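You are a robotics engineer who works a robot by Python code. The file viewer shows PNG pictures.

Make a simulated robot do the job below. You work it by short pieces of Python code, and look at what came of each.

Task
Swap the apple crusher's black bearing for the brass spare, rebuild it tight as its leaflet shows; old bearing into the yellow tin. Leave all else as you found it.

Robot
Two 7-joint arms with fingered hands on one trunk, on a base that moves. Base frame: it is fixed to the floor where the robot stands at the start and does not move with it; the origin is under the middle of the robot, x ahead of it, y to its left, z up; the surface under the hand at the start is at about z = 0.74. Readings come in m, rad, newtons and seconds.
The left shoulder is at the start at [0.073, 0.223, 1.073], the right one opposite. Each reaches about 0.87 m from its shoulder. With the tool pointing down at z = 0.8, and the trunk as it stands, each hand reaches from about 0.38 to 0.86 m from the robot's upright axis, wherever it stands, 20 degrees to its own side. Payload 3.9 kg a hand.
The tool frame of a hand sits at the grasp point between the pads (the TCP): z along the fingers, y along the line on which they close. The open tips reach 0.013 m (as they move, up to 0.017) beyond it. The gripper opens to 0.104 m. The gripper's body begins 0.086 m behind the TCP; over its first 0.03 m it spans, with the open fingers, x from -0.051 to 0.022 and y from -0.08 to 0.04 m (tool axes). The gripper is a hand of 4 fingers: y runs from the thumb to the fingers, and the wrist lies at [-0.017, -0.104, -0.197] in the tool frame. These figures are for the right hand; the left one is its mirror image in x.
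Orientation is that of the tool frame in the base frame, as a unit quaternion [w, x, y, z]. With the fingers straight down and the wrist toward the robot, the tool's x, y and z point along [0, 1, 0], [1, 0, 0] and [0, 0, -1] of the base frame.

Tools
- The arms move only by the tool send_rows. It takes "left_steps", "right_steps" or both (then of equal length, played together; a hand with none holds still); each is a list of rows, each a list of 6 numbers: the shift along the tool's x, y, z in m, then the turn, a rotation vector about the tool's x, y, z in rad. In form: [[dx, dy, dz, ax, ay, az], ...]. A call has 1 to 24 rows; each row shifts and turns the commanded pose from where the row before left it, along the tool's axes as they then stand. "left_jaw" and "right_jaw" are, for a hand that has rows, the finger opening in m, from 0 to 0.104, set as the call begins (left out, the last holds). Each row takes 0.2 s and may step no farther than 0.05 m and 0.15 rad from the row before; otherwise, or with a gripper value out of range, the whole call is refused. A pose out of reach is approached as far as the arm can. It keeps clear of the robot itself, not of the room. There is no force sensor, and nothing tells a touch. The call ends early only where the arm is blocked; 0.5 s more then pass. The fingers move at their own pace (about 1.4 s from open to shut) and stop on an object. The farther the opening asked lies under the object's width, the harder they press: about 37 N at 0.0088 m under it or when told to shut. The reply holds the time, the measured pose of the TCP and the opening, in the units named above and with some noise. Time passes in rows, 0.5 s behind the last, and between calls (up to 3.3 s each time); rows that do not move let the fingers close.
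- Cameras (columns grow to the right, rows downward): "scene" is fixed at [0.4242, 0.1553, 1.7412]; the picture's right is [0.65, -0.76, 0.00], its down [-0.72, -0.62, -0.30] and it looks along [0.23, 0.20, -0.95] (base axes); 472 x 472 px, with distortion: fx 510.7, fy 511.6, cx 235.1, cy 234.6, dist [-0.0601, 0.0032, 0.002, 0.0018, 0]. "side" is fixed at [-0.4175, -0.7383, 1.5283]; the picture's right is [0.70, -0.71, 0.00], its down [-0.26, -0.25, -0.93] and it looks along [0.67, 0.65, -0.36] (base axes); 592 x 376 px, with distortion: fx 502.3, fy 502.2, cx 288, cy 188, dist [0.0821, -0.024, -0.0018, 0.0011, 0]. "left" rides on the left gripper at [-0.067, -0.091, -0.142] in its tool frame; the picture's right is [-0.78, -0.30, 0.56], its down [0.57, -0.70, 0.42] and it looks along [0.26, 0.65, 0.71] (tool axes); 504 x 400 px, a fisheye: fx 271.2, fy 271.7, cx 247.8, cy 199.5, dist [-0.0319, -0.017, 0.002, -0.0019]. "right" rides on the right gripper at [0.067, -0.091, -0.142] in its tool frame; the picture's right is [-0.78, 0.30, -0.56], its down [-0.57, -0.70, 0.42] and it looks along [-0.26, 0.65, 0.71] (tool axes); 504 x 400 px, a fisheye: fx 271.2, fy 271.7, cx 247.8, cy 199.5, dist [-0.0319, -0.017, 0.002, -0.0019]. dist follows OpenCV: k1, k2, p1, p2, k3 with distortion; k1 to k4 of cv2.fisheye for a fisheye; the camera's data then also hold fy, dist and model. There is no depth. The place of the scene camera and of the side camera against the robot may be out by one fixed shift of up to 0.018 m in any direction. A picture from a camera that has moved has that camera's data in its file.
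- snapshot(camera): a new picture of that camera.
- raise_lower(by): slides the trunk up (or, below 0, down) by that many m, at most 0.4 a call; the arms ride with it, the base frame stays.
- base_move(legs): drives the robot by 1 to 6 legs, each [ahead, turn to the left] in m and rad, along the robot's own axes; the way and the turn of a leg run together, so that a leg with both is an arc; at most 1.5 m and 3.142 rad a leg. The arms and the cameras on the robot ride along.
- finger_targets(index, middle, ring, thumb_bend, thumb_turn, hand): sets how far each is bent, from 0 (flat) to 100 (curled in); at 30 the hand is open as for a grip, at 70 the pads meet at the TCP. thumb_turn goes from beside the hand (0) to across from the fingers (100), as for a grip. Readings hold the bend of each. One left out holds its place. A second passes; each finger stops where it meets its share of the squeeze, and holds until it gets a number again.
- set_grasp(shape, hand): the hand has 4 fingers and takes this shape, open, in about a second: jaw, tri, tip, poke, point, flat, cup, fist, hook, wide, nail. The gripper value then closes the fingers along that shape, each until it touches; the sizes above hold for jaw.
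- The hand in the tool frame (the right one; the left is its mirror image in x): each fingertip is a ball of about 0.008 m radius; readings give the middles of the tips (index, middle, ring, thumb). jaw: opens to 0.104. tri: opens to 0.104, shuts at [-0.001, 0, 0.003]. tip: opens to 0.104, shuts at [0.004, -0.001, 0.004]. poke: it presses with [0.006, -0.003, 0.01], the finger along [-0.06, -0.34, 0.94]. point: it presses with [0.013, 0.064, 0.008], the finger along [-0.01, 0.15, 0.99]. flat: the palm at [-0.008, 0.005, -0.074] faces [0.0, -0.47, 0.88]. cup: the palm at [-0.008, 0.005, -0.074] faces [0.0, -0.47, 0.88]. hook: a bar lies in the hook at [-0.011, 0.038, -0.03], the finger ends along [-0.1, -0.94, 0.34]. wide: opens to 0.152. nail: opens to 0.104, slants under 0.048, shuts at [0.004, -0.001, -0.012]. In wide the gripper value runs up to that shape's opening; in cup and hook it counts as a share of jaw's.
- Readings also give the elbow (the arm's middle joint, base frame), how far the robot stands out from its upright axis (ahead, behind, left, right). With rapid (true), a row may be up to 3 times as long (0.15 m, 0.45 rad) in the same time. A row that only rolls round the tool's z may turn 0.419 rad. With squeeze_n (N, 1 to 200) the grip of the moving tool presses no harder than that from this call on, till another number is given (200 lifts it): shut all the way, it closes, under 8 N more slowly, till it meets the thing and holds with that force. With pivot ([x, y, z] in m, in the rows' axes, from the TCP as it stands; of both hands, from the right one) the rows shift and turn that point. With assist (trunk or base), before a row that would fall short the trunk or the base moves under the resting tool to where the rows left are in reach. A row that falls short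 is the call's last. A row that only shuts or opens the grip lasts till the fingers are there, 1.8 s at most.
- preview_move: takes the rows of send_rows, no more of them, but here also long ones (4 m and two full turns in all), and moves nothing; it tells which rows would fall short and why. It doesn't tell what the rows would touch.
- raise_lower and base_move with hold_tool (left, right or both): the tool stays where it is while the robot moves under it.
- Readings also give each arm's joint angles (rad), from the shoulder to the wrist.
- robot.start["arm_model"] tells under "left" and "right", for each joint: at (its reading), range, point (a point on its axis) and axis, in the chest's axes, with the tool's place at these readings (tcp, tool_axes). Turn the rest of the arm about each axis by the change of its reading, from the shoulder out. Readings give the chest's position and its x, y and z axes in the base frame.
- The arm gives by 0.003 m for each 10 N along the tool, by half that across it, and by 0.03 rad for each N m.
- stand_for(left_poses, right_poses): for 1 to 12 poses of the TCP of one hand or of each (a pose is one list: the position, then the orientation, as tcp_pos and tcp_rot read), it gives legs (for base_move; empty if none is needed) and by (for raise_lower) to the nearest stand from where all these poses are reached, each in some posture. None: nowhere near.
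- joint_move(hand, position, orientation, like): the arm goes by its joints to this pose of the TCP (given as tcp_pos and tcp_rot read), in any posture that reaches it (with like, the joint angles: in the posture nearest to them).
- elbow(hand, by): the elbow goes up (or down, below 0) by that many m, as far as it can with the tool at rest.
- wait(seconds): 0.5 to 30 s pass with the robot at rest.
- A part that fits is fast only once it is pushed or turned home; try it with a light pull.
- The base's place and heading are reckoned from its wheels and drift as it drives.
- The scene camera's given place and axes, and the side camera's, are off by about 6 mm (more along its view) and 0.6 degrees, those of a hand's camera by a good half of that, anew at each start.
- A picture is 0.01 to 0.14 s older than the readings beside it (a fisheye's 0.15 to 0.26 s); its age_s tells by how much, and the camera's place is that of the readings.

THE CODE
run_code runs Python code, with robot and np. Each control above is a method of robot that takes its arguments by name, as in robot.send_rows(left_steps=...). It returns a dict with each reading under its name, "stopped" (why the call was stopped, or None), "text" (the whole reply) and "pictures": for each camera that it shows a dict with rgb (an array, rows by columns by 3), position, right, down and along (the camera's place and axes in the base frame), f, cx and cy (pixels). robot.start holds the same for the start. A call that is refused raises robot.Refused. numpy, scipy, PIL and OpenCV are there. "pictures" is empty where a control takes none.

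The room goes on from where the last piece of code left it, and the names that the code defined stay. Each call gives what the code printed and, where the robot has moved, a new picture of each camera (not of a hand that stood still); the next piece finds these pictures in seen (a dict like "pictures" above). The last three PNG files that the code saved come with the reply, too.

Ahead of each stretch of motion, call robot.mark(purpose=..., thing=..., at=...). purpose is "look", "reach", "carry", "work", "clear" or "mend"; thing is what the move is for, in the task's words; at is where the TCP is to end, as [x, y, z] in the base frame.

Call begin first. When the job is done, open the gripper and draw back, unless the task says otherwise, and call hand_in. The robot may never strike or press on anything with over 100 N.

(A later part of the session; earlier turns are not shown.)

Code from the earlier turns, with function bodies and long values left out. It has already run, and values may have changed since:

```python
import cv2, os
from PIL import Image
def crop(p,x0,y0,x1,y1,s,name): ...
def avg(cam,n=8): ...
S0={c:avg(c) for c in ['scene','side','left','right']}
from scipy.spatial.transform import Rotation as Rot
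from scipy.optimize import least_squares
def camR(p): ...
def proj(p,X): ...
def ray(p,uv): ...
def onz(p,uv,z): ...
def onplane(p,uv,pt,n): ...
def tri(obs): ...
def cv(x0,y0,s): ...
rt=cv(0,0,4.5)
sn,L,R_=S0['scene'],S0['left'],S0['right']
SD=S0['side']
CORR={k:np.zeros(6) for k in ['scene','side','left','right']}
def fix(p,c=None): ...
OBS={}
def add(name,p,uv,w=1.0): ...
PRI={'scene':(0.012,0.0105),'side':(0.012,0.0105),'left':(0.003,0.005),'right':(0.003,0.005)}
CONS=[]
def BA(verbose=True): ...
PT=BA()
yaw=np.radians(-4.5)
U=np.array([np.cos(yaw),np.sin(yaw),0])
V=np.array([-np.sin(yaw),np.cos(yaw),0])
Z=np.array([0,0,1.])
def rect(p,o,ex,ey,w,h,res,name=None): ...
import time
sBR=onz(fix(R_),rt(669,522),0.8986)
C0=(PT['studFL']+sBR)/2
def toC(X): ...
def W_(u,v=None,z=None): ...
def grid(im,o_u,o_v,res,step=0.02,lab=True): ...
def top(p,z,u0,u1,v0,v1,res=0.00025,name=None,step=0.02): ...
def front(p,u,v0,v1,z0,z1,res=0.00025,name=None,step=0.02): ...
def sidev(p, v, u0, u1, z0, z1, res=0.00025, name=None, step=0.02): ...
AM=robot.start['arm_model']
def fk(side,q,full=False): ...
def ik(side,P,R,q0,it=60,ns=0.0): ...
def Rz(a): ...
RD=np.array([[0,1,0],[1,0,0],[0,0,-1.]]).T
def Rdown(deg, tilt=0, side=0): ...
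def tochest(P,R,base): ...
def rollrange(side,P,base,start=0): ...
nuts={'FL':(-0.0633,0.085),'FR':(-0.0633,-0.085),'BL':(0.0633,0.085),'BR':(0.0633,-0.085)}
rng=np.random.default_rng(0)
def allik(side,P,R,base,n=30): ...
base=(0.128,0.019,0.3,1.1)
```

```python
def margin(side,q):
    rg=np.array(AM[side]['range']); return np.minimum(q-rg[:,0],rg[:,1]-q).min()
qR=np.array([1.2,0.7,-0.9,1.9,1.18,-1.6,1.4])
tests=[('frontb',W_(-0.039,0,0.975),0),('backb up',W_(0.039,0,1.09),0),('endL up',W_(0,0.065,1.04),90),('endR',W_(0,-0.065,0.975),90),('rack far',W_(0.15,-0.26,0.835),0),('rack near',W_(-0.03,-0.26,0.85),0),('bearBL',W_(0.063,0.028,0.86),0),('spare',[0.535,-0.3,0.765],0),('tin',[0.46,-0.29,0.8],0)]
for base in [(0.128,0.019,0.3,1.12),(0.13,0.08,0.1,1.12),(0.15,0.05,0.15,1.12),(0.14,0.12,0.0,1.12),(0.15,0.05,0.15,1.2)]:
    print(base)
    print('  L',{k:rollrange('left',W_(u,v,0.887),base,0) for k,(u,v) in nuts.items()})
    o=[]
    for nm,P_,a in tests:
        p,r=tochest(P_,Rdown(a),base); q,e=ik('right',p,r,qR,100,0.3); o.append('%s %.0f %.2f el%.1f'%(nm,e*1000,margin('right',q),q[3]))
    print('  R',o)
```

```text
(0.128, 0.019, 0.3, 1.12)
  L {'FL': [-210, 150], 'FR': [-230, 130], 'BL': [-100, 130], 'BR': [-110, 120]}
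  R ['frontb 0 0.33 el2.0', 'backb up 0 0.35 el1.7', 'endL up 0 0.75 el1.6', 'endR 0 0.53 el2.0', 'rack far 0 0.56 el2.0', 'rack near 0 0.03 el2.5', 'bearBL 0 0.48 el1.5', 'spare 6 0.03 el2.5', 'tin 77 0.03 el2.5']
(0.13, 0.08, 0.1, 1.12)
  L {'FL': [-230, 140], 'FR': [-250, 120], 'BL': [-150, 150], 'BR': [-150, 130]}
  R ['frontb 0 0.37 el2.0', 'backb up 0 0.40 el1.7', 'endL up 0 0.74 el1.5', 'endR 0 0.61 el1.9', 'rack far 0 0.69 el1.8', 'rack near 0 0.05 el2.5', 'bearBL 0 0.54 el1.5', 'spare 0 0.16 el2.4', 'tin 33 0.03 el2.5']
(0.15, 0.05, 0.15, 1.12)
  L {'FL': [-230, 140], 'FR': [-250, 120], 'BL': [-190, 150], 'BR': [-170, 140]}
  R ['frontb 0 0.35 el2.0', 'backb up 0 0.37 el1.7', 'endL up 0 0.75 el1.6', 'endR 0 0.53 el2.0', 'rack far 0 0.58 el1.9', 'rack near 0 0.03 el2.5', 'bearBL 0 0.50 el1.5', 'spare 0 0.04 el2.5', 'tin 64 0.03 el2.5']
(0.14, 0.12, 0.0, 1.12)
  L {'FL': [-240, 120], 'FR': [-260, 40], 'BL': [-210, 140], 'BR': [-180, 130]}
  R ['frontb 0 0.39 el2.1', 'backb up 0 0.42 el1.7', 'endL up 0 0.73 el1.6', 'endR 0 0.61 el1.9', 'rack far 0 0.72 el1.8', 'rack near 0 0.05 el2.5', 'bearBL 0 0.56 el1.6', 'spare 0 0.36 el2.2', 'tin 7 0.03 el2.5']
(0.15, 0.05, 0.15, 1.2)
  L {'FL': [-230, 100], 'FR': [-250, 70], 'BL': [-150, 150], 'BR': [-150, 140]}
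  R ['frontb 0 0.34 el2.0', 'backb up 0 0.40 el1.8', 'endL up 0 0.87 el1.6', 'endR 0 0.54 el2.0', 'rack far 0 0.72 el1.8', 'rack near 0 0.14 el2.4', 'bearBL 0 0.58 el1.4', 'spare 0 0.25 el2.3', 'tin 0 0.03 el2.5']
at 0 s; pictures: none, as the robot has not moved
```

```python
def q2R(q): return Rot.from_quat([q[1],q[2],q[3],q[0]]).as_matrix()
def R2q(R): q=Rot.from_matrix(R).as_quat(); return [q[3],q[0],q[1],q[2]]
LAST=robot.start
def meas(h,r=None):
    r=r or LAST; return np.array(r[h+'_tcp_pos'],float),q2R(r[h+'_tcp_rot'])
def show(r):
    print('t',r['time_s'],'stopped',r['stopped'])
    for h in('left','right'):
        P,R=meas(h,r); print(' ',h,'C',toC(P)*1000,'open',r[h+'_opening'],'q',r[h+'_joint angles'])
    print('  base',r['robot x, y, heading'],r['chest position'])
def sim(legs):
    x=y=h=0
    for d,a in legs:
        for i in range(100): x+=d/100*np.cos(h+a/200); y+=d/100*np.sin(h+a/200); h+=a/100
    return x,y,h
legs=[[0.03,0.6],[0.10,0],[0.03,-0.52]]; print(sim(legs))
base=(*sim(legs),1.073)
print({k:rollrange('left',W_(u,v,0.887),base,0) for k,(u,v) in nuts.items()})
o=[]
for nm,P_,a in [t for t in tests if not t[0].startswith('end')]+[('tin-45',[0.46,-0.29,0.8],-45),('rack3',W_(0.094,-0.26,0.835),0)]:
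    p,r=tochest(P_,Rdown(a),base); q,e=ik('right',p,r,AM['right']['at'],100,0.3); o.append('%s %.0f %.2f el%.1f'%(nm,e*1000,margin('right',q),q[3]))
print(o); o=[]
for nm,P_,a in [('endL',W_(0,0.065,0.975),-90),('endL up',W_(0,0.065,1.06),-90),('endR',W_(0,-0.065,0.975),-90),('rack2',W_(0.033,-0.26,0.88),0),('rack2 up',W_(0.033,-0.26,1.0),0),('rack1',W_(-0.028,-0.26,0.88),0),('cradle',[0.56,0.7,0.8],0),('cradle90',[0.56,0.7,0.8],90),('roller',W_(0,0,0.86),-90)]:
    p,r=tochest(P_,Rdown(a),base); q,e=ik('left',p,r,AM['left']['at'],100,0.3); o.append('%s %.0f %.2f el%.1f'%(nm,e*1000,margin('left',q),q[3]))
print(o)
```

```text
(np.float64(0.13873082321392563), np.float64(0.07508976534260597), 0.08000000000000139)
{'FL': [-230, 140], 'FR': [-250, 120], 'BL': [-190, 150], 'BR': [-160, 140]}
['frontb 0 0.52 el1.6', 'backb up 0 0.47 el1.2', 'rack far 0 0.82 el1.6', 'rack near 0 0.23 el2.3', 'bearBL 0 0.73 el1.2', 'spare 0 0.22 el2.3', 'tin 8 0.03 el2.5', 'tin-45 28 0.03 el2.5', 'rack3 0 0.68 el1.8']
['endL 0 0.36 el1.7', 'endL up 0 0.28 el1.6', 'endR 0 0.49 el1.8', 'rack2 0 0.40 el1.7', 'rack2 up 0 0.42 el1.7', 'rack1 0 0.25 el1.9', 'cradle 0 0.70 el1.7', 'cradle90 0 0.31 el1.8', 'roller 0 0.52 el1.8']
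at 0 s; pictures: none, as the robot has not moved
```

```python
robot.mark(purpose='reach',thing='apple crusher',at=[0.606,-0.002,0.968])
r=robot.base_move(legs=legs,hold_tool='right'); LAST=r; show(r); print(r['text'])
```

```text
t 12.4 stopped None
  left C [-140.7948  268.7469 1031.9   ] open 0.104 q [0.162, 1.056, 0.557, 2.346, 1.22, -1.892, 0.49]
  right C [ -38.4705 -223.3418  967.4   ] open 0.1038 q [1.429, 1.363, -1.012, 2.215, -1.857, 1.492, -1.861]
  base [0.142, 0.0744, 0.083] [0.1393, 0.0748, 1.0733]
time_s: 12.4
left_tcp_pos: [0.5441, 0.4965, 1.0319]
left_tcp_rot: [0.001, 0.679, 0.734, 0.002]
left_opening: 0.104
left_shape: jaw
left_bend: [30.0, 30.0, 30.0, 30.0, 98.0]
left_fingertips: [[-0.0128, 0.0593, 0.0031], [0.0109, 0.0598, 0.0039], [0.0345, 0.0602, -0.0006], [-0.0002, -0.0597, 0.0012]]
left_joint angles: [0.162, 1.056, 0.557, 2.346, 1.22, -1.892, 0.49]
left_elbow: [0.2292, 0.5666, 0.9505]
right_tcp_pos: [0.6075, -0.0021, 0.9674]
right_tcp_rot: [-0.001, 0.71, 0.704, 0.0]
right_opening: 0.1038
right_shape: jaw
right_bend: [30.0, 30.0, 30.0, 30.0, 98.0]
right_fingertips: [[0.0124, 0.0584, 0.0035], [-0.0113, 0.0602, 0.004], [-0.0344, 0.0591, 0.0007], [-0.0003, -0.0595, 0.0014]]
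right_joint angles: [1.429, 1.363, -1.012, 2.215, -1.857, 1.492, -1.861]
right_elbow: [0.4288, -0.3545, 1.1514]
trunk travel left (down, up): [-0.525, 0.415]
robot x, y, heading: [0.142, 0.0744, 0.083]
stands out: [0.538, 0.243, 0.559, 0.514]
chest position: [0.1393, 0.0748, 1.0733]
chest axes: [[0.9968, 0.0804, -0.0001], [-0.0804, 0.9968, 0.0001], [0.0002, -0.0001, 1.0]]
at 12 s; pictures: scene, left, side
```

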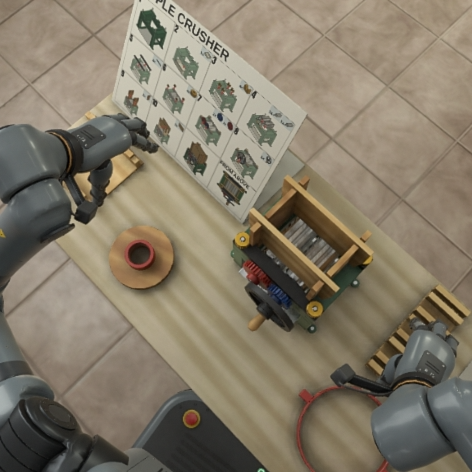

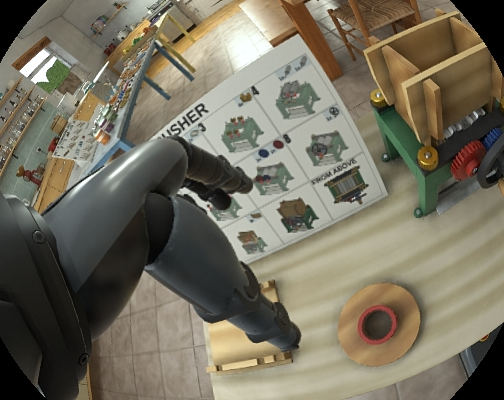

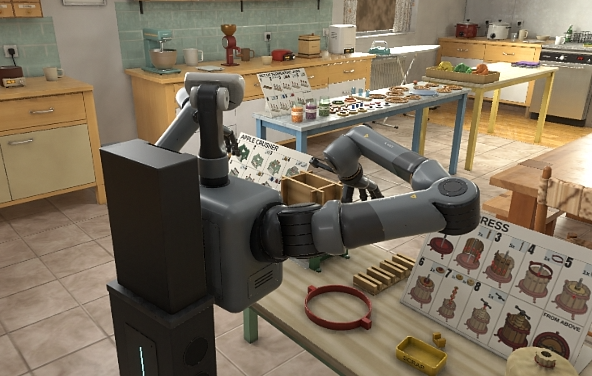

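```python
def avg(cam,n=6):
    ims=[];ps=[]
    for i in range(n):
        p=robot.snapshot(camera=cam)['pictures'][cam]; ims.append(p['rgb'].astype(np.float32)); ps.append(p)
    q=dict(p); q['rgb']=np.clip(np.mean(ims,0),0,255).astype(np.uint8); q['cam']=cam
    for k in('position','right','down','along'): q[k]=np.mean([x[k] for x in ps],0)
    q['sd']=np.std([x['position'] for x in ps],0)
    return q
S1={c:avg(c) for c in ['scene','left','right']}
for c in S1: print(c,S1[c]['position'],S1[c]['sd'],S1[c]['along'])
def box(u0,u1,v0,v1,z0,z1):
    c=[[u,v,z] for u in(u0,u1) for v in(v0,v1) for z in(z0,z1)]
    return [np.linspace(c[i],c[j],8) for i in range(8) for j in range(i) if bin(i^j).count('1')==1]
def rectz(u0,u1,v0,v1,z): 
    c=[[u0,v0,z],[u1,v0,z],[u1,v1,z],[u0,v1,z]]; return [np.linspace(c[i],c[(i+1)%4],8) for i in range(4)]
def circ(c,r,ax=2):
    t=np.linspace(0,2*np.pi,33); o=np.tile(np.array(c,float),(33,1)); a,b=[(1,2),(0,2),(0,1)][ax]; o[:,a]+=r*np.cos(t); o[:,b]+=r*np.sin(t); return [o]
def over(p,lines,bbox=None,s=None,name='a.png',pad=12,col=(0,255,255),size=1100,gamma=1.0,extra=None):
    q=fix(p); uv=[proj(q,W_(l)) for l in lines]
    if bbox is None:
        a=np.concatenate(uv); h,w=p['rgb'].shape[:2]
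        bbox=(max(0,int(a[:,0].min()-pad)),max(0,int(a[:,1].min()-pad)),min(w,int(a[:,0].max()+pad)),min(h,int(a[:,1].max()+pad)))
    x0,y0,x1,y1=bbox
    if s is None: s=max(1,int(size/max(x1-x0,y1-y0)))
    im=np.array(Image.fromarray(p['rgb']).crop(bbox).resize((int((x1-x0)*s),int((y1-y0)*s)),Image.LANCZOS))
    if gamma!=1: im=(255*(im/255.)**gamma).astype(np.uint8)
    ov=im.copy()
    for l in uv: cv2.polylines(ov,[np.round(((l-[x0,y0]+0.5)*s-0.5)*16).astype(np.int32)],False,col,1,cv2.LINE_AA,4)
    if extra:
        for l in extra: cv2.polylines(ov,[np.round(((proj(q,W_(l))-[x0,y0]+0.5)*s-0.5)*16).astype(np.int32)],False,(255,0,255),1,cv2.LINE_AA,4)
    im=cv2.addWeighted(im,0.35,ov,0.65,0)
    if name: Image.fromarray(im).save(name); print(name,p['cam'],'cv(%d,%d,%g)'%(x0,y0,s))
    return im
M_studs=sum([circ([u,v,0.8986],0.003) for u,v in nuts.values()],[])
M_nuts=sum([circ([u,v,0.8945],0.013) for u,v in nuts.values()],[])
M_sideb=rectz(-0.0438,-0.0348,-0.09,0.09,0.9925)+rectz(0.0348,0.0438,-0.09,0.09,0.9925)
M_endb=rectz(-0.064,0.064,0.0605,0.0695,0.991)+rectz(-0.064,0.064,-0.0695,-0.0605,0.991)
M_feet=sum([circ([u,v,0.759],0.003) for u in(-0.0633,0.0633) for v in(-0.106,0.106)],[])
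M=M_studs+M_nuts+M_sideb+M_endb+M_feet
over(S1['left'],M,name='a.png'); over(S1['right'],M,name='b.png'); crop(S1['left'],170,30,400,270,5,'c.png')
```

```text
scene [0.4242 0.1553 1.7412] [0. 0. 0.] [ 0.2276  0.1951 -0.954 ]
left [0.4594 0.421  1.1749] [0. 0. 0.] [ 0.6282  0.312  -0.7128]
right [0.5179 0.0626 1.1121] [0. 0. 0.] [ 0.6444 -0.2699 -0.7154]
a.png left cv(353,0,4)
b.png right cv(0,0,4)
at 12 s; pictures: a.png, b.png, c.png
```

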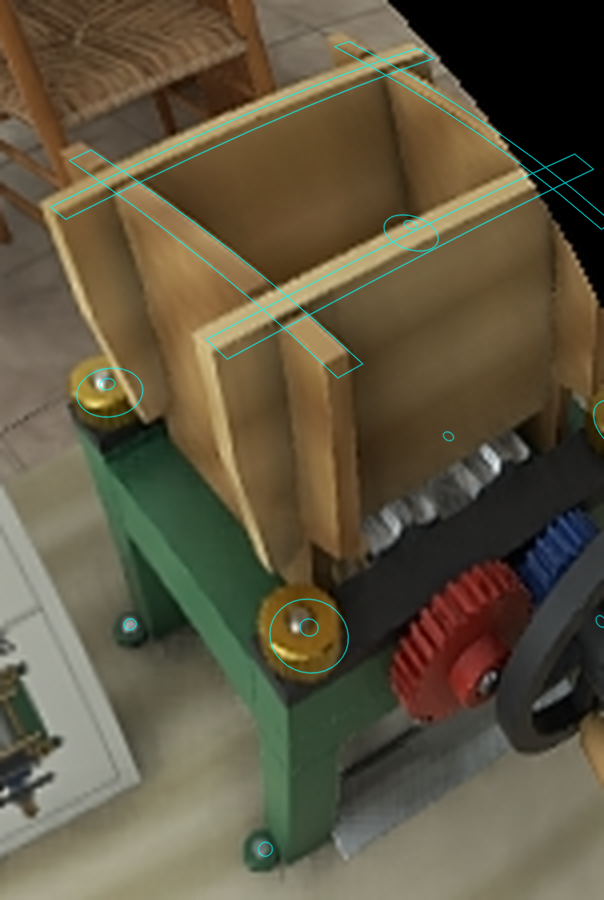

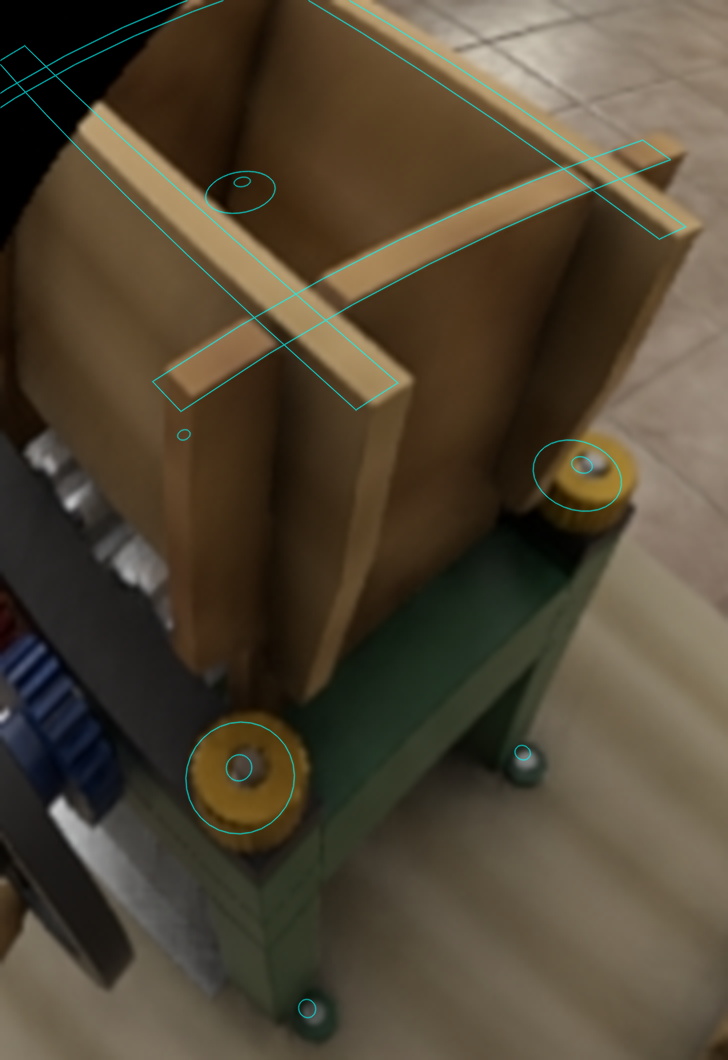

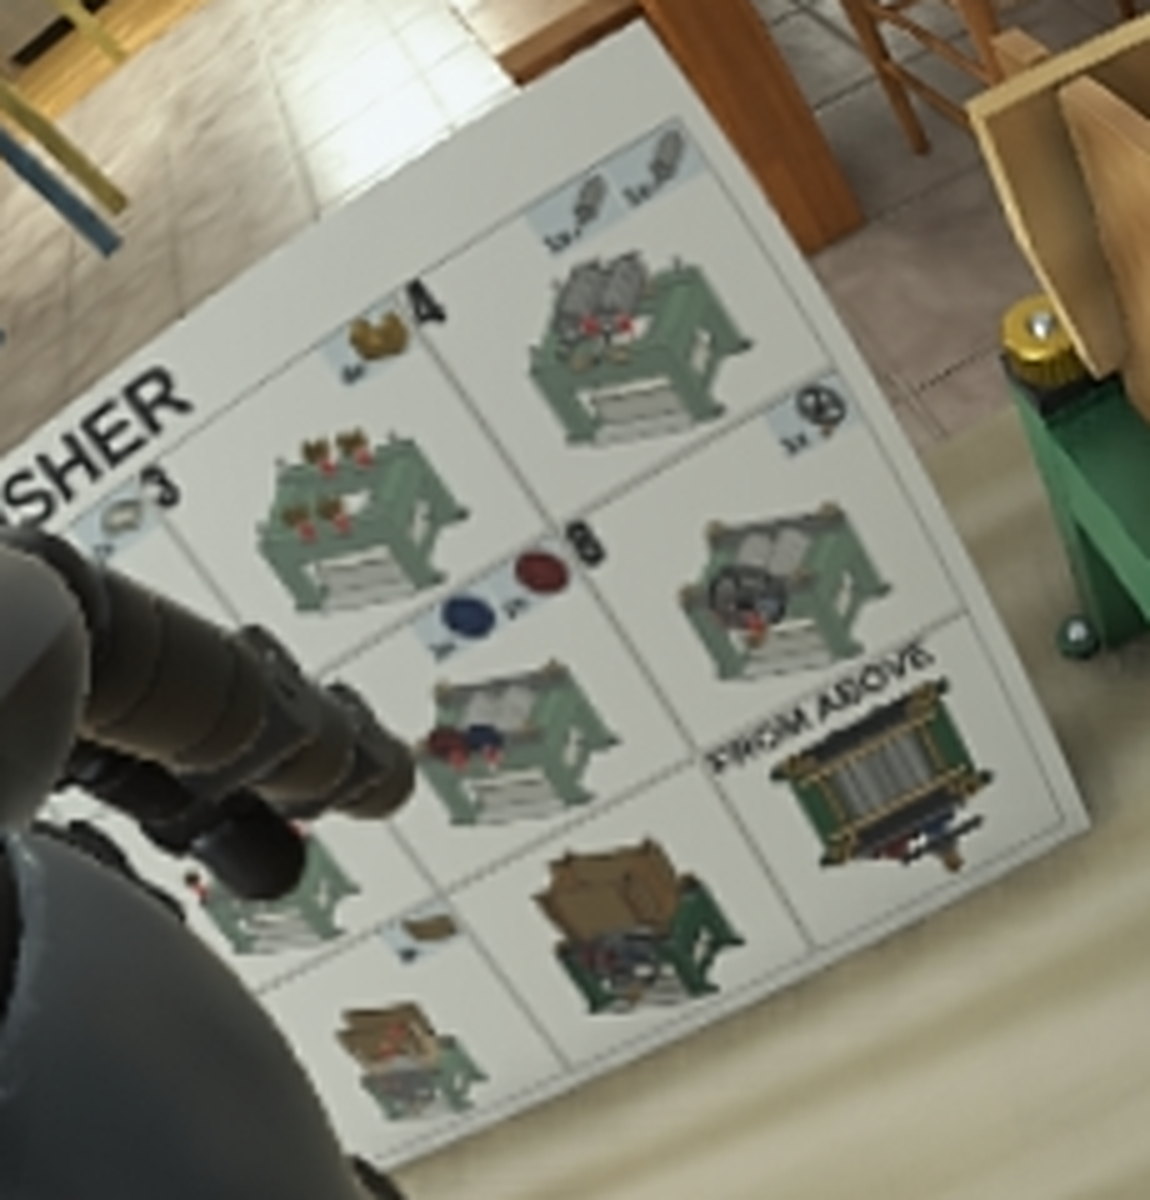

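```python
S0['left']['old']=True; S0['right']['old']=True
ODO=np.zeros(3)
def fix(p,c=None,odo=None,d=None):
    c=CORR[p['cam']] if c is None else c
    if p['cam'] in('left','right'):
        d=p.get('d',np.zeros(6)) if d is None else d
        c=c+d
    R0=p.get('_R'); 
    if R0 is None: R0=p['_R']=camR(p)
    q={k:v for k,v in p.items() if k!='_R'}
    pos=np.array(p['position'])+R0.T@c[:3]
    R1=Rot.from_rotvec(c[3:]).as_matrix()@R0
    if p.get('old'):
        o=ODO if odo is None else odo; Ro=Rz(o[2]); c0=np.array([0.1,0.05,0]); pos=Ro@(pos-c0)+c0+[o[0],o[1],0]; R1=R1@Ro.T
    q['position']=pos; q['right'],q['down'],q['along']=R1; return q
from scipy.sparse import lil_matrix
def BA(verbose=True,show_pts=None):
    global ODO
    names=[k for k in OBS if len(OBS[k])>1]
    cams=list(CORR)
    pics=[]; 
    for k in names:
        for p,uv,w in OBS[k]:
            if not any(p is x for x in pics): pics.append(p)
    hp=[p for p in pics if p['cam'] in('left','right')]
    X0=[tri([(fix(p),uv) for p,uv,w in OBS[k]])[0] for k in names]
    n0=27+6*len(hp)
    per=[(p,[i for i,k in enumerate(names) for pp,uv,w in OBS[k] if pp is p],np.array([uv for k in names for pp,uv,w in OBS[k] if pp is p]),np.array([w for k in names for pp,uv,w in OBS[k] if pp is p])) for p in pics]
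    hi={id(p):i for i,p in enumerate(hp)}
    def f(x):
        C={c:x[6*i:6*i+6] for i,c in enumerate(cams)}; odo=x[24:27]
        XX=x[n0:].reshape(-1,3); pts=dict(zip(names,XX)); res=[]
        for p,idx,uv,w in per:
            d=x[27+6*hi[id(p)]:33+6*hi[id(p)]] if id(p) in hi else None
            res.append(((proj(fix(p,C[p['cam']],odo,d),XX[idx])-uv)*w[:,None]/0.4).ravel())
            if d is not None: res.append(d[:3]/0.0006); res.append(d[3:]/0.002)
        for c in cams: res.append(C[c][:3]/PRI[c][0]); res.append(C[c][3:]/PRI[c][1])
        res.append(odo/[0.004,0.004,0.006])
        for g in CONS: res.append(np.atleast_1d(g(pts)))
        return np.concatenate(res)
    s=least_squares(f,np.concatenate([CORR[c] for c in cams]+[ODO]+[p.get('d',np.zeros(6)) for p in hp]+X0),loss='soft_l1',f_scale=2,x_scale=0.01,max_nfev=30)
    for i,c in enumerate(cams): CORR[c]=s.x[6*i:6*i+6].copy()
    ODO=s.x[24:27].copy()
    for i,p in enumerate(hp): p['d']=s.x[27+6*i:33+6*i].copy()
    pts=dict(zip(names,s.x[n0:].reshape(-1,3)))
    if verbose:
        for c in cams: print(c,CORR[c])
        print('odo',ODO)
        for p in hp: print(p['cam'],p['d'])
        for k in names:
            e=[ (p['cam'][:2],*(proj(fix(p),pts[k])[0]-uv).round(1).tolist()) for p,uv,w in OBS[k]]
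            if show_pts is None or k in show_pts or max(max(abs(a[1]),abs(a[2])) for a in e)>0.8: print(k,(toC(pts[k])*1000).round(1),e)
    return pts
crop(S1['left'],355,0,504,125,8,'a.png'); crop(S1['left'],355,80,504,230,7,'b.png'); crop(S1['right'],10,80,190,275,6,'c.png')
```

```text
at 12 s; pictures: a.png, b.png, c.png
```

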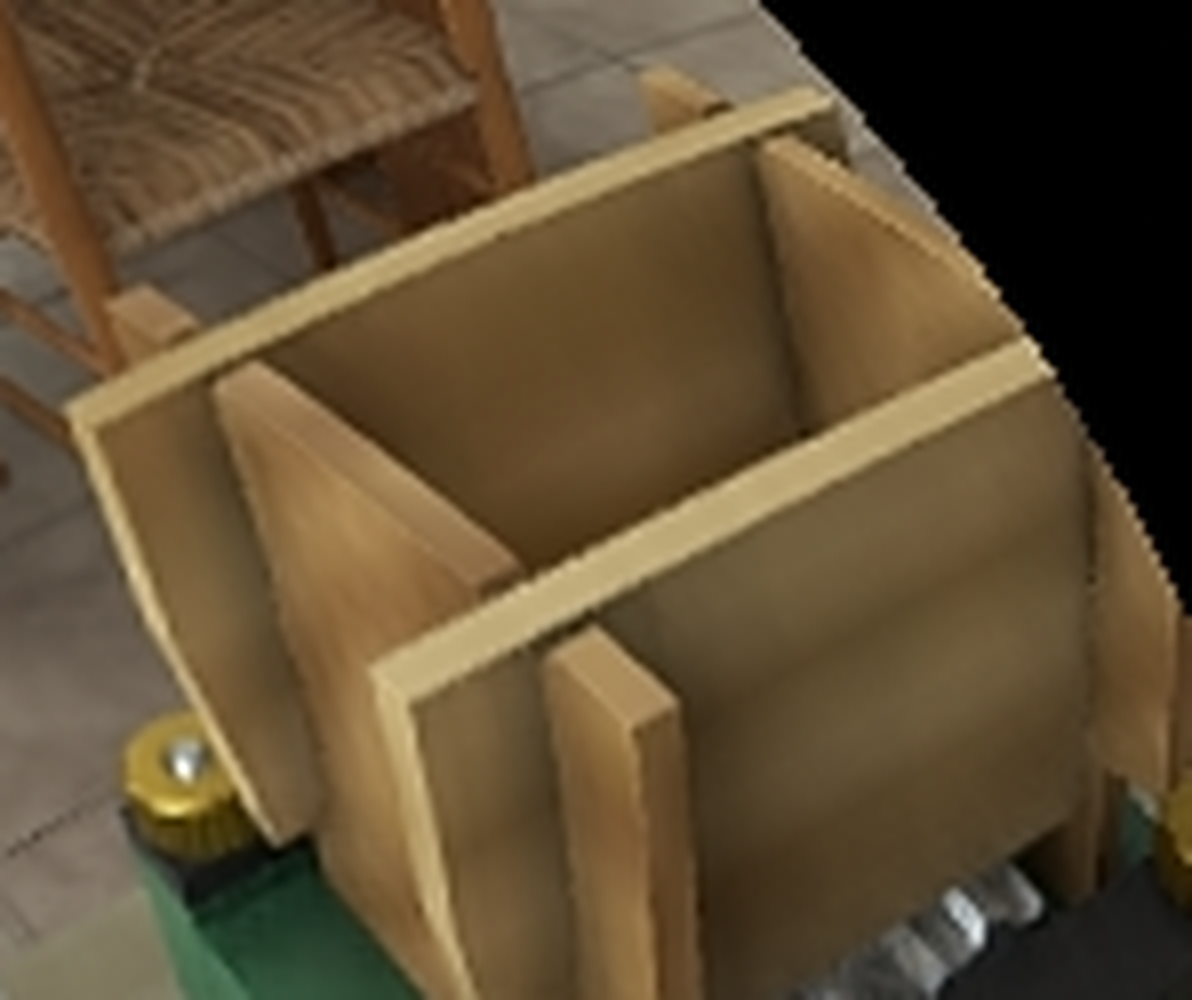

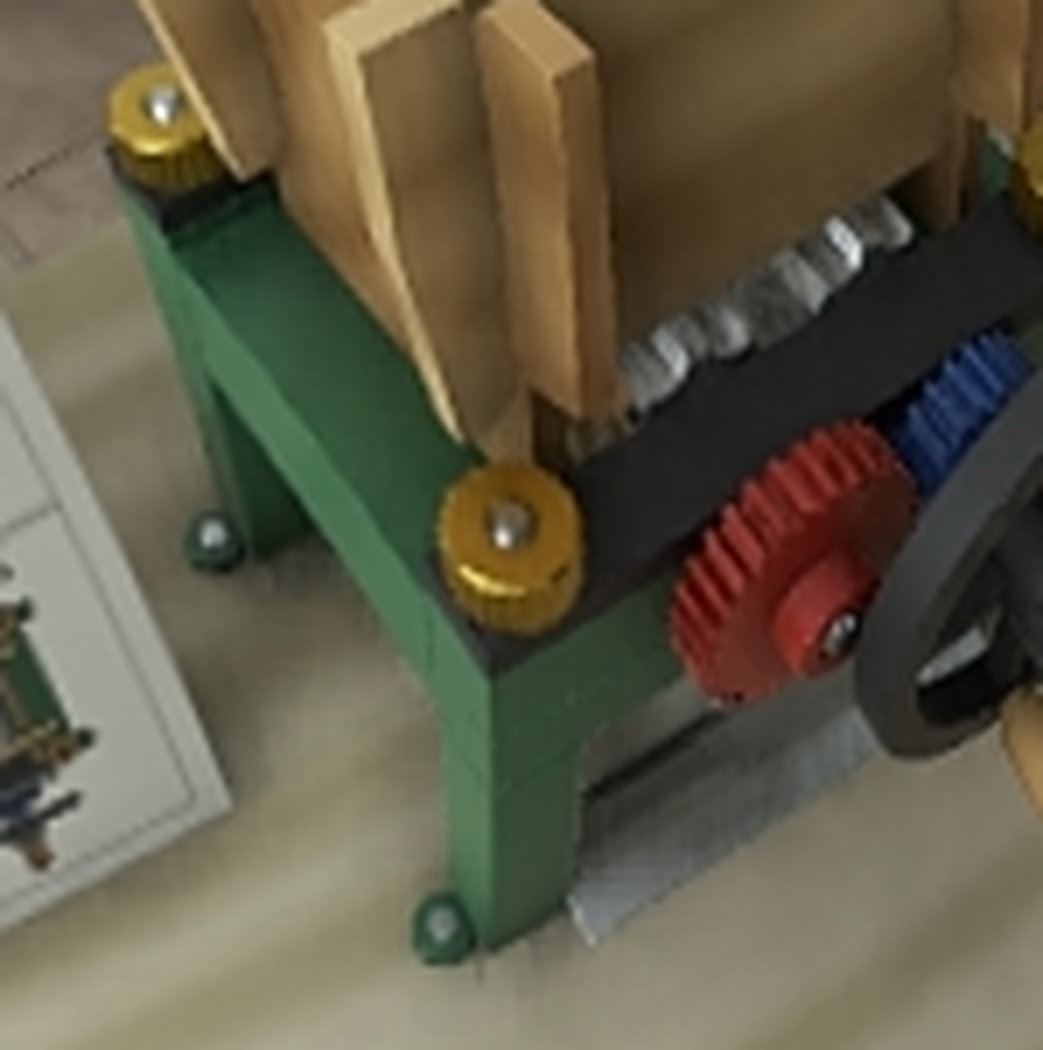

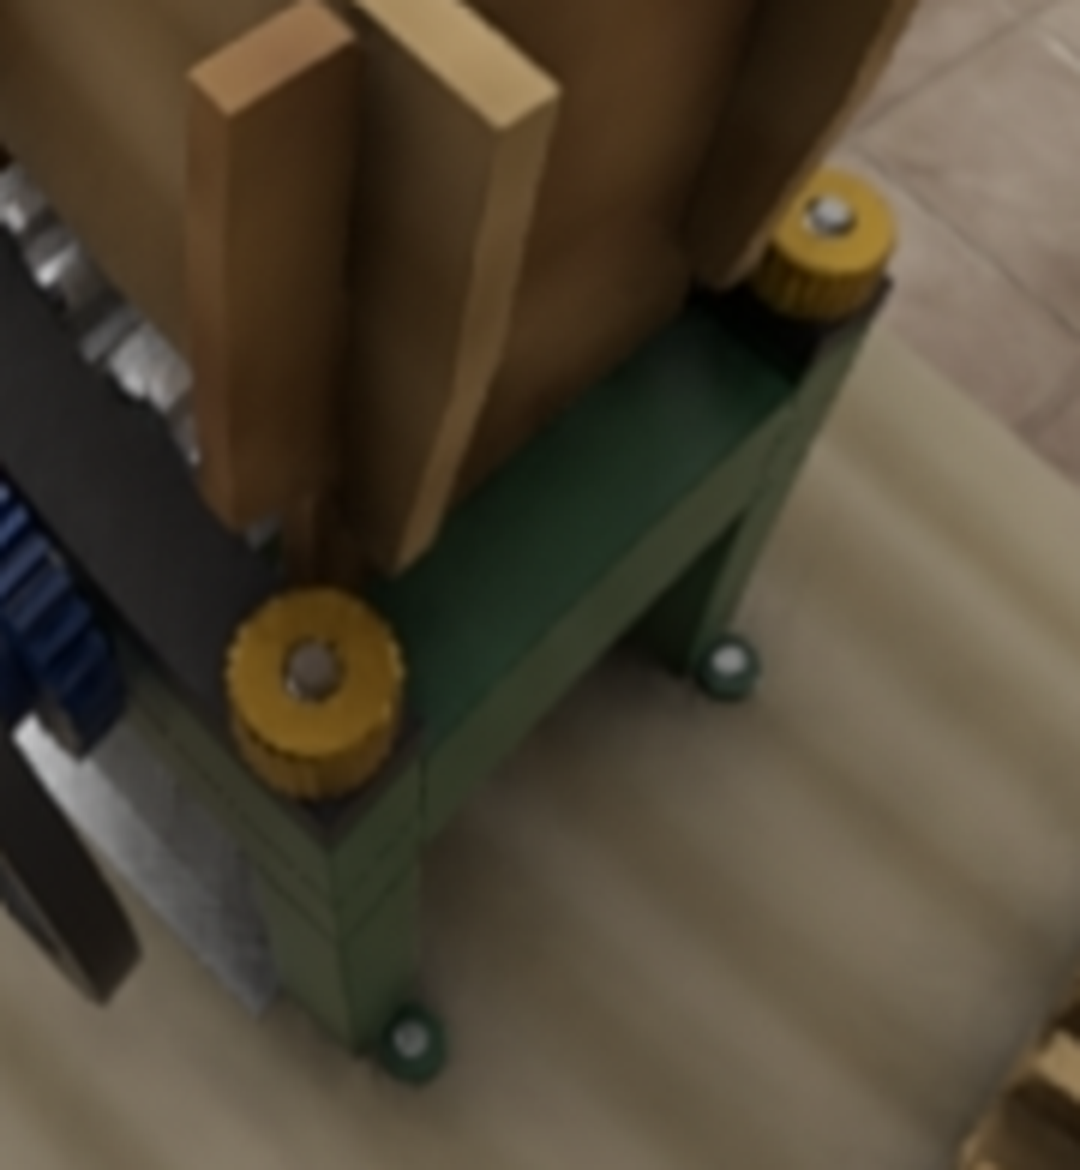

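```python
L1,R1=S1['left'],S1['right']
a=cv(355,0,8); b=cv(355,80,7); c=cv(10,80,6); c5=cv(170,30,5)
add('frontboard_L_front',L1,a(411,707)); add('backboard_L_front',L1,a(92,436)); add('backboard_R_back',L1,a(806,84))
add('studFL',L1,b(513,518)); add('footFL',L1,b(441,922)); add('studBL',L1,b(165,101)); add('footBL',L1,b(212,530))
add('leaf_BR',L1,b(234,806)); add('leaf_TR',L1,c5(641,17))
add('studFR',R1,c(314,663)); add('studBR',R1,c(830,211)); add('studBR',R_,rt(669,520)); add('footFR',R1,c(409,1040)); add('footBR',R1,c(728,660))
add('frontboard_R_front',R1,c(501,129)); add('frontboard_R_back',R1,c(561,91)); add('endR_front_outer',R1,c(231,114))
add('studBL',L1,b(165,101)); add('footBL',L1,b(212,530))
# rectangle constraints for studs and feet
def rectcons(P,names,s=0.0004):
    FL,FR,BL,BR=[P[n] for n in names]
    return np.r_[(FL+BR-FR-BL)/s,(np.linalg.norm(FL-BR)-np.linalg.norm(FR-BL))/s,(FL[2]-FR[2])/s,(FL[2]-BL[2])/s,(FR[2]-BR[2])/s]
CONS.append(lambda P:rectcons(P,['studFL','studFR','studBL','studBR']))
CONS.append(lambda P:rectcons(P,['footFL','footFR','footBL','footBR']))
CONS.append(lambda P:(sum(P['stud'+k] for k in nuts)-sum(P['foot'+k] for k in nuts))[:2]/4/0.0005)
_tri=tri
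def tri(obs):
    if len({id(o[0]['rgb']) for o in obs})==1: return onz(obs[0][0],obs[0][1],0.85),None
    return _tri(obs)
t=time.time(); PT=BA(); print(time.time()-t)
def setframe():
    global C0,yaw,U,V
    C0=sum(PT['stud'+k] for k in nuts)/4; C0[2]=0
    d=PT['studFL']+PT['studBL']-PT['studFR']-PT['studBR']+PT['footFL']+PT['footBL']-PT['footFR']-PT['footBR']
    yaw=np.arctan2(-d[0],d[1]); U=np.array([np.cos(yaw),np.sin(yaw),0]);V=np.array([-np.sin(yaw),np.cos(yaw),0])
    print('C0',C0,'yaw',np.degrees(yaw))
setframe()
for k in PT: print(k,(toC(PT[k])*1000).round(1))
```

```text
scene [-0.0058  0.0183 -0.0167  0.0068  0.0015 -0.0093]
side [-0.0002 -0.0033  0.0002 -0.0002 -0.0029 -0.0037]
left [ 0.0023 -0.0021 -0.0129  0.0004 -0.0041 -0.0007]
right [ 0.0076  0.0123 -0.0127 -0.0187  0.0034 -0.0097]
odo [ 0.0022  0.003  -0.0069]
left [-0.0003  0.0001 -0.0002  0.0002  0.002  -0.0004]
left [ 0.0004 -0.0002 -0.0001 -0.0003 -0.0031 -0.0002]
right [ 0.0002 -0.0001  0.0001  0.0016 -0.0013 -0.0009]
right [ 0.     -0.0002 -0.0004 -0.0032  0.0007 -0.0003]
studFL [-71.8  79.5 916.9] [('sc', -2.1, -0.7), ('le', -2.7, -1.5), ('le', -0.8, -0.3)]
studFR [-77.9 -98.3 926.8] [('sc', 1.8, 4.9), ('le', 4.6, -9.1), ('ri', -0.5, -0.1), ('si', -0.8, -4.5), ('ri', -0.2, 0.1)]
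footFR [ -72.8 -112.6  770.1] [('sc', -0.4, 0.2), ('ri', -0.1, 0.3), ('ri', 0.1, 0.3)]
footBR [  52.7 -113.2  770.6] [('sc', -0.2, -0.2), ('ri', -0.1, 0.0), ('ri', 0.5, 0.8)]
footFL [-72.1  96.9 770.9] [('sc', 0.8, -0.2), ('le', -0.0, -0.7), ('le', 0.9, 0.2)]
frontboard_R_front [ -50.9  -96.7 1000.7] [('sc', -0.6, 0.0), ('le', 0.1, 0.2), ('ri', 0.2, 0.1), ('ri', 0.0, 1.0)]
frontboard_R_back [ -42.7  -97.3 1001.6] [('sc', -0.4, 0.3), ('le', -0.3, 0.3), ('ri', 0.3, -0.0), ('ri', -0.0, 1.0)]
frontboard_L_front [ -48.6   82.3 1000.7] [('sc', 0.5, 0.4), ('le', -0.4, 0.0), ('le', -0.1, 0.2)]
backboard_R_back [  36.9  -98.4 1002. ] [('sc', 0.5, -0.1), ('le', -0.4, -0.7), ('ri', -0.3, 0.3), ('le', 0.0, 0.5)]
backboard_L_front [  30.2   82.3 1000.7] [('sc', 0.3, 0.4), ('le', 0.0, 1.4), ('le', -0.2, -0.5)]
endR_front_outer [ -71.9  -74.5 1001. ] [('sc', -0.2, -0.2), ('le', 0.4, 0.2), ('ri', -0.0, 0.1), ('ri', 0.2, 0.8)]
rack_nearL [ -49.8 -228.6  783. ] [('ri', 0.8, -0.3), ('le', 0.8, 0.2), ('sc', -0.8, -0.3), ('si', -0.3, 0.4)]
rack_farL [ 163.7 -232.3  782.9] [('ri', -0.3, 1.1), ('le', -0.1, -0.3), ('sc', 0.2, -0.8)]
rack_farR [ 160.9 -310.3  785.1] [('ri', -0.3, 0.3), ('le', -0.3, 0.1), ('sc', 0.3, -0.1)]
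rack_r7_R [ 130.1 -310.7  780.2] [('ri', 0.1, 0.3), ('le', 0.1, 0.3), ('sc', 0.1, -0.5)]
rack_nearR [ -49.9 -307.4  782.9] [('le', -0.1, 0.6), ('si', 0.5, -0.3)]
hoop_tab1 [-178.8 -176.   773.5] [('ri', 0.0, -0.1), ('le', 0.1, 0.2), ('sc', 0.2, 0.1)]
hoop_tab2 [-164.1 -176.7  773.8] [('ri', 0.3, -0.1), ('le', 0.0, 0.1), ('sc', -0.3, 0.1)]
table_corner [-303.9  562.9  754.9] [('sc', -0.0, 0.1), ('le', -0.1, 0.0)]
cradle_nearR [-216.7  381.   755.7] [('sc', 0.0, -0.6), ('le', 0.6, 0.3)]
leaf_BR [-14.  129.3 761.3] [('sc', 0.2, 0.4), ('le', 0.2, -0.2), ('le', -0.7, 0.3)]
leaf_TR [ 133.1  128.9 1016.3] [('sc', 0.1, 0.1), ('le', -0.1, 0.1), ('si', 0.2, -0.1), ('le', -0.1, 0.2)]
press_BL [ -22.  -371.9  757.5] [('le', -0.4, 0.0), ('si', -0.0, 0.4)]
studBL [ 45.9  78.1 918.6] [('le', 0.8, -0.1), ('le', 0.8, -0.1)]
footBL [ 53.8  96.2 769.7] [('le', -0.1, 0.0), ('le', -0.1, 0.0)]
studBR [ -12.6 -122.2  977.1] [('ri', -0.3, 6.5), ('ri', 0.0, 5.1)]
4.031505346298218
C0 [0.6331 0.2041 0.    ] yaw -9.25554999410093
studFL [-50.5  91.4 916.9]
studFR [-41.8 -86.3 926.8]
footFR [ -35.5 -100.2  770.1]
footBR [ 89.6 -90.4 770.6]
footFL [-52.2 108.7 770.9]
frontboard_R_front [ -15.   -82.5 1000.7]
frontboard_R_back [  -6.8  -82.4 1001.6]
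frontboard_L_front [ -27.6   96.1 1000.7]
backboard_R_back [  72.6  -77.  1002. ]
backboard_L_front [  50.9  102.6 1000.7]
endR_front_outer [ -37.8  -62.2 1001. ]
rack_nearL [  -3.  -213.9  783. ]
rack_farL [ 210.1 -199.9  782.9]
rack_farR [ 213.8 -277.8  785.1]
rack_r7_R [ 183.1 -280.8  780.2]
rack_nearR [   3.5 -292.4  782.9]
hoop_tab1 [-135.9 -172.2  773.5]
hoop_tab2 [-121.2 -171.7  773.8]
table_corner [-321.9  553.8  754.9]
cradle_nearR [-219.9  379.8  755.7]
leaf_BR [  3.1 145.8 761.3]
leaf_TR [ 149.6  157.6 1016.3]
press_BL [  36.6 -354.4  757.5]
studBL [ 66.9  99.7 918.6]
footBL [ 73.4 118.4 769.7]
studBR [  25.3 -104.7  977.1]
at 12 s; pictures: none, as the robot has not moved
```

```python
C0=np.array([0.6634,0.2175,0]); yaw=np.radians(-4.5); U=np.array([np.cos(yaw),np.sin(yaw),0]);V=np.array([-np.sin(yaw),np.cos(yaw),0])
CORR.update(scene=np.array([-0.0042,0.0118,-0.0057,0.0085,0.0048,-0.0016]),side=np.zeros(6),left=np.zeros(6),right=np.zeros(6)); ODO=np.zeros(3)
for p in(L,R_,L1,R1): p.pop('d',None)
INIT={}
for k,(u,v) in nuts.items(): INIT['stud'+k]=W_(u,v,0.8986); INIT['foot'+k]=W_(u,np.sign(v)*0.106,0.759)
import inspect
def BA(verbose=True,show_pts=None,nfev=60):
    global ODO
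    names=[k for k in OBS if len(OBS[k])>1 or k in INIT]
    cams=list(CORR)
    pics=[]; 
    for k in names:
        for p,uv,w in OBS[k]:
            if not any(p is x for x in pics): pics.append(p)
    hp=[p for p in pics if p['cam'] in('left','right')]
    X0=[INIT[k] if k in INIT else _tri([(fix(p),uv) for p,uv,w in OBS[k]])[0] for k in names]
    n0=27+6*len(hp)
    per=[(p,[i for i,k in enumerate(names) for pp,uv,w in OBS[k] if pp is p],np.array([uv for k in names for pp,uv,w in OBS[k] if pp is p]),np.array([w for k in names for pp,uv,w in OBS[k] if pp is p])) for p in pics]
    hi={id(p):i for i,p in enumerate(hp)}
    def f(x):
        C={c:x[6*i:6*i+6] for i,c in enumerate(cams)}; odo=x[24:27]
        XX=x[n0:].reshape(-1,3); pts=dict(zip(names,XX)); res=[]
        for p,idx,uv,w in per:
            d=x[27+6*hi[id(p)]:33+6*hi[id(p)]] if id(p) in hi else None
            e=((proj(fix(p,C[p['cam']],odo,d),XX[idx])-uv)*w[:,None]/0.4).ravel()
            res.append(e/(1+(e/3)**2)**0.25)
            if d is not None: res.append(d[:3]/0.0006); res.append(d[3:]/0.002)
        for c in cams: res.append(C[c][:3]/PRI[c][0]); res.append(C[c][3:]/PRI[c][1])
        res.append(odo/[0.004,0.004,0.006])
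        for g in CONS: res.append(np.atleast_1d(g(pts)))
        return np.concatenate(res)
    s=least_squares(f,np.concatenate([CORR[c] for c in cams]+[ODO]+[p.get('d',np.zeros(6)) for p in hp]+X0),x_scale=0.01,max_nfev=nfev)
    for i,c in enumerate(cams): CORR[c]=s.x[6*i:6*i+6].copy()
    ODO=s.x[24:27].copy()
    for i,p in enumerate(hp): p['d']=s.x[27+6*i:33+6*i].copy()
    pts=dict(zip(names,s.x[n0:].reshape(-1,3))); INIT.update(pts)
    if verbose:
        print('cost',s.cost,len(s.fun),len(s.x),s.nfev)
        for c in cams: print(c,CORR[c])
        print('odo',ODO)
        for p in hp[-6:]: print(p['cam'],p['d'])
        for k in names:
            e=[ (p['cam'][:2],*(proj(fix(p),pts[k])[0]-uv).round(1).tolist()) for p,uv,w in OBS[k]]
            if (show_pts and k in show_pts) or max(max(abs(a[1]),abs(a[2])) for a in e)>0.8: print(k,(toC(pts[k])*1000).round(1),e)
    return pts
PT=BA(); setframe()
for k in PT: print(k,(toC(PT[k])*1000).round(1))
```

```text
cost 35.44769395083982 232 129 9
scene [-0.0028  0.0119 -0.0105  0.0044  0.0038 -0.0027]
side [ 0.0017 -0.0012 -0.0032  0.0012 -0.0026 -0.0005]
left [-0.0019  0.0001 -0.0008  0.0016 -0.0009 -0.0009]
right [-0.0007  0.001   0.0019 -0.0058 -0.0006 -0.0001]
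odo [ 0.0027  0.     -0.0021]
left [-0.0002  0.0002  0.0002  0.0001 -0.0003  0.0009]
left [ 0.0002 -0.0002 -0.0002  0.0002  0.0001 -0.001 ]
right [ 0.0003  0.0001 -0.0001  0.      0.      0.0001]
right [-0.0004 -0.0001  0.0001 -0.001  -0.0001 -0.0002]
footFL [-59.8 106.9 751. ] [('sc', 1.3, -0.7), ('le', -0.1, 0.1), ('le', 0.4, 0.0)]
backboard_L_front [ 40.4  91.4 991.1] [('sc', 0.0, 0.0), ('le', 0.1, 1.4), ('le', 0.0, -0.7)]
C0 [0.6676 0.2174 0.    ] yaw -4.609756120892123
studFL [-63.7  85.3 897.5]
studFR [-63.6 -85.3 897.6]
footFR [ -64.3 -106.7  751. ]
footBR [  63.5 -106.7  751. ]
footFL [-64.2 106.6 751. ]
frontboard_R_front [-44.2 -90.7 991.5]
frontboard_R_back [-36.1 -91.2 992.2]
frontboard_L_front [-43.4  90.7 990.5]
backboard_R_back [ 43.6 -91.2 991.3]
backboard_L_front [ 36.   91.3 991.1]
endR_front_outer [-64.5 -68.7 991.1]
rack_nearL [ -42.  -223.4  771.8]
rack_farL [ 172.3 -225.3  771.7]
rack_farR [ 170.1 -303.7  774.2]
rack_r7_R [ 138.8 -304.3  769.7]
rack_nearR [ -42.5 -303.   772.1]
hoop_tab1 [-172.1 -171.9  760.4]
hoop_tab2 [-157.3 -172.5  760.8]
table_corner [-305.3  570.4  746.5]
cradle_nearR [-216.4  388.2  747.7]
leaf_BR [ -8.2 139.2 747.4]
leaf_TR [ 139.2  139.  1007.3]
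press_BL [ -14.1 -368.3  746.7]
studBL [ 63.5  85.3 897.5]
footBL [ 63.7 106.4 751.1]
studBR [ 63.8 -85.3 897.8]
at 12 s; pictures: none, as the robot has not moved
```

```python
TZ=0.747
from scipy.spatial.transform import Slerp
CMD={'left':meas('left'),'right':meas('right')}
def plan(P0,R0,wps,acc=0.45,wmax=0.14):
    # wps: (P,R,speed m/s,blend radius)
    Ps=[np.array(P0,float)]+[np.array(w[0],float) for w in wps]; Rs=[R0]
    for w in wps: Rs.append(Rs[-1] if w[1] is None else w[1])
    n=len(wps); sp=[w[2] if len(w)>2 else 0.2 for w in wps]; bl=[w[3] if len(w)>3 else 0.03 for w in wps]
    rv=[Rot.from_matrix(Rs[i].T@Rs[i+1]).as_rotvec() for i in range(n)]
    Ls=[max(np.linalg.norm(Ps[i+1]-Ps[i]),0.1*np.linalg.norm(rv[i]),1e-6) for i in range(n)]
    def at(i,t): return Ps[i]+(Ps[i+1]-Ps[i])*t, Rs[i]@Rot.from_rotvec(rv[i]*t).as_matrix()
    rad=[0]+[min(bl[i],Ls[i]*(0.5 if i>0 else 0.9),Ls[i+1]*(0.5 if i<n-2 else 0.9)) for i in range(n-1)]+[0]
    pts=[]
    for i in range(n):
        t0=rad[i]/Ls[i]; t1=1-rad[i+1]/Ls[i]
        for t in np.linspace(t0,t1,max(3,int(Ls[i]*(t1-t0)/0.001)+2)): pts.append((*at(i,t),sp[i]))
        if i<n-1 and rad[i+1]>0:
            tb=rad[i+1]/Ls[i+1]
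            for s in np.linspace(0,1,22)[1:-1]:
                pa,ra=at(i,t1+(1-t1)*s); pb,rb=at(i+1,tb*s)
                pts.append((pa*(1-s)+pb*s, ra@Rot.from_rotvec(Rot.from_matrix(ra.T@rb).as_rotvec()*s).as_matrix(), sp[i]*(1-s)+sp[i+1]*s))
    PP=np.array([p[0] for p in pts]); RR=Rot.from_matrix(np.array([p[1] for p in pts])); vv=np.minimum(np.array([p[2] for p in pts]),0.235)
    dl=np.linalg.norm(np.diff(PP,axis=0),axis=1); da=(RR[:-1].inv()*RR[1:]).magnitude()
    ds=np.maximum(np.maximum(dl,0.1*da),1e-9)
    vseg=np.minimum(vv[1:]*ds/np.maximum(dl,1e-12),(wmax/0.2)*ds/np.maximum(da,1e-12)); vseg=np.minimum(vseg,1.0)
    v=np.minimum(np.r_[vseg[0],vseg],np.r_[vseg,vseg[-1]]); v[0]=min(v[0],0.02); v[-1]=min(v[-1],0.02)
    for i in range(1,len(v)): v[i]=min(v[i],np.sqrt(v[i-1]**2+2*acc*ds[i-1]))
    for i in range(len(v)-2,-1,-1): v[i]=min(v[i],np.sqrt(v[i+1]**2+2*acc*ds[i]))
    T=np.r_[0,np.cumsum(2*ds/(v[1:]+v[:-1]))]; N=max(1,int(np.ceil(T[-1]/0.2-1e-6))); ts=np.linspace(0,T[-1],N+1)[1:]
    sl=Slerp(T,RR)
    return [(np.array([np.interp(t,T,PP[:,k]) for k in range(3)]),sl(min(t,T[-1])).as_matrix()) for t in ts]
def torows(P,R,poses):
    rows=[]
    for p,r in poses:
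        rows.append([*(R.T@(p-P)).tolist(),*Rot.from_matrix(R.T@r).as_rotvec().tolist()]); P,R=p,r
    return rows
def err(h,r=None):
    P,R=meas(h,r); Pc,Rc=CMD[h]; d=P-Pc; a=Rot.from_matrix(R@Rc.T).as_rotvec()
    return np.array([d@U,d@V,d[2]])*1000, np.degrees([a@U,a@V,a[2]])
def rep(r,hs):
    for h in hs:
        P,R=meas(h,r); e,a=err(h,r); y=R[:,1]
        print('%s t=%.1f C=%s roll=%.1f err mm=%s deg=%s open=%.4f q=%s'%(h,r['time_s'],(toC(P)*1000).round(1),np.degrees(np.arctan2(y@V,y@U)),e.round(1),a.round(1),r[h+'_opening'],np.round(r[h+'_joint angles'],2)), 'STOPPED: %s'%r['stopped'] if r['stopped'] else '')
def play(poses,jaw=None,quiet=False,**kw):
    # poses: {hand:[(P,R)...]}
    global LAST
    N=max(len(p) for p in poses.values()); poses={h:p+[p[-1]]*(N-len(p)) for h,p in poses.items()}
    nch=int(np.ceil(N/24)); b=np.linspace(0,N,nch+1).round().astype(int)
    for c in range(nch):
        a={h+'_steps':torows(*CMD[h],p[b[c]:b[c+1]]) for h,p in poses.items()}
        if jaw and c==0: a.update({h+'_jaw':j for h,j in jaw.items() if j is not None})
        r=robot.send_rows(**a,**kw); LAST=r
        for h,p in poses.items(): CMD[h]=p[b[c+1]-1]
        if r['stopped']:
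            rep(r,poses); print(r['text'][:600])
            for h in poses: CMD[h]=meas(h)
            raise RuntimeError('stopped')
    if not quiet: rep(r,poses)
    return r
def go(h,wps,jaw=None,hold=0,pre=0,wmax=0.14,**kw):
    ps=[CMD[h]]*pre+plan(*CMD[h],wps,wmax=wmax); ps+= [ps[-1]]*hold
    return play({h:ps},{h:jaw},**kw)
def grip(h,j,n=1,**kw): return play({h:[CMD[h]]*n},{h:j},**kw)
def pv(h,wps,wmax=0.14):
    ps=plan(*CMD[h],wps,wmax=wmax); N=len(ps)
    if N>24: ps=[ps[i] for i in np.linspace(0,N-1,25).round().astype(int)[1:]]
    r=robot.preview_move(**{h+'_steps':torows(*CMD[h],ps)}); print(N,'rows:',r['text'][:700]); return r
def mark(p,t,at): robot.mark(purpose=p,thing=t,at=[float(x) for x in at])
w=[(W_(-0.04,-0.18,1.04),Rdown(0),0.2,0.06),(W_(-0.04,0,1.04),Rdown(0),0.2,0.02),(W_(-0.04,0,1.015),None,0.1)]
pv('right',w)
mark('reach','front side board of the hopper',W_(-0.04,0,0.973))
r=go('right',w,jaw=0.04); print(r['right_fingertips'])
```

```text
9 rows: every row is in reach
right fingertips at the last pose, as now bent (base frame): [[0.687, 0.228, 1.012], [0.686, 0.205, 1.011], [0.684, 0.181, 1.015], [0.567, 0.225, 1.014]]
right t=14.6 C=[ -41.9   -0.9 1013.7] roll=0.2 err mm=[-1.9 -0.9 -1.3] deg=[-0.2  0.2  0.2] open=0.0399 q=[ 1.8   0.54 -1.15  1.56 -1.94  1.72 -1.66] 
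[[0.0081, 0.0271, 0.0035], [-0.0113, 0.0275, 0.0052], [-0.032, 0.0284, 0.001], [0.0004, -0.0286, 0.0031]]
at 15 s; pictures: scene, right, side
```

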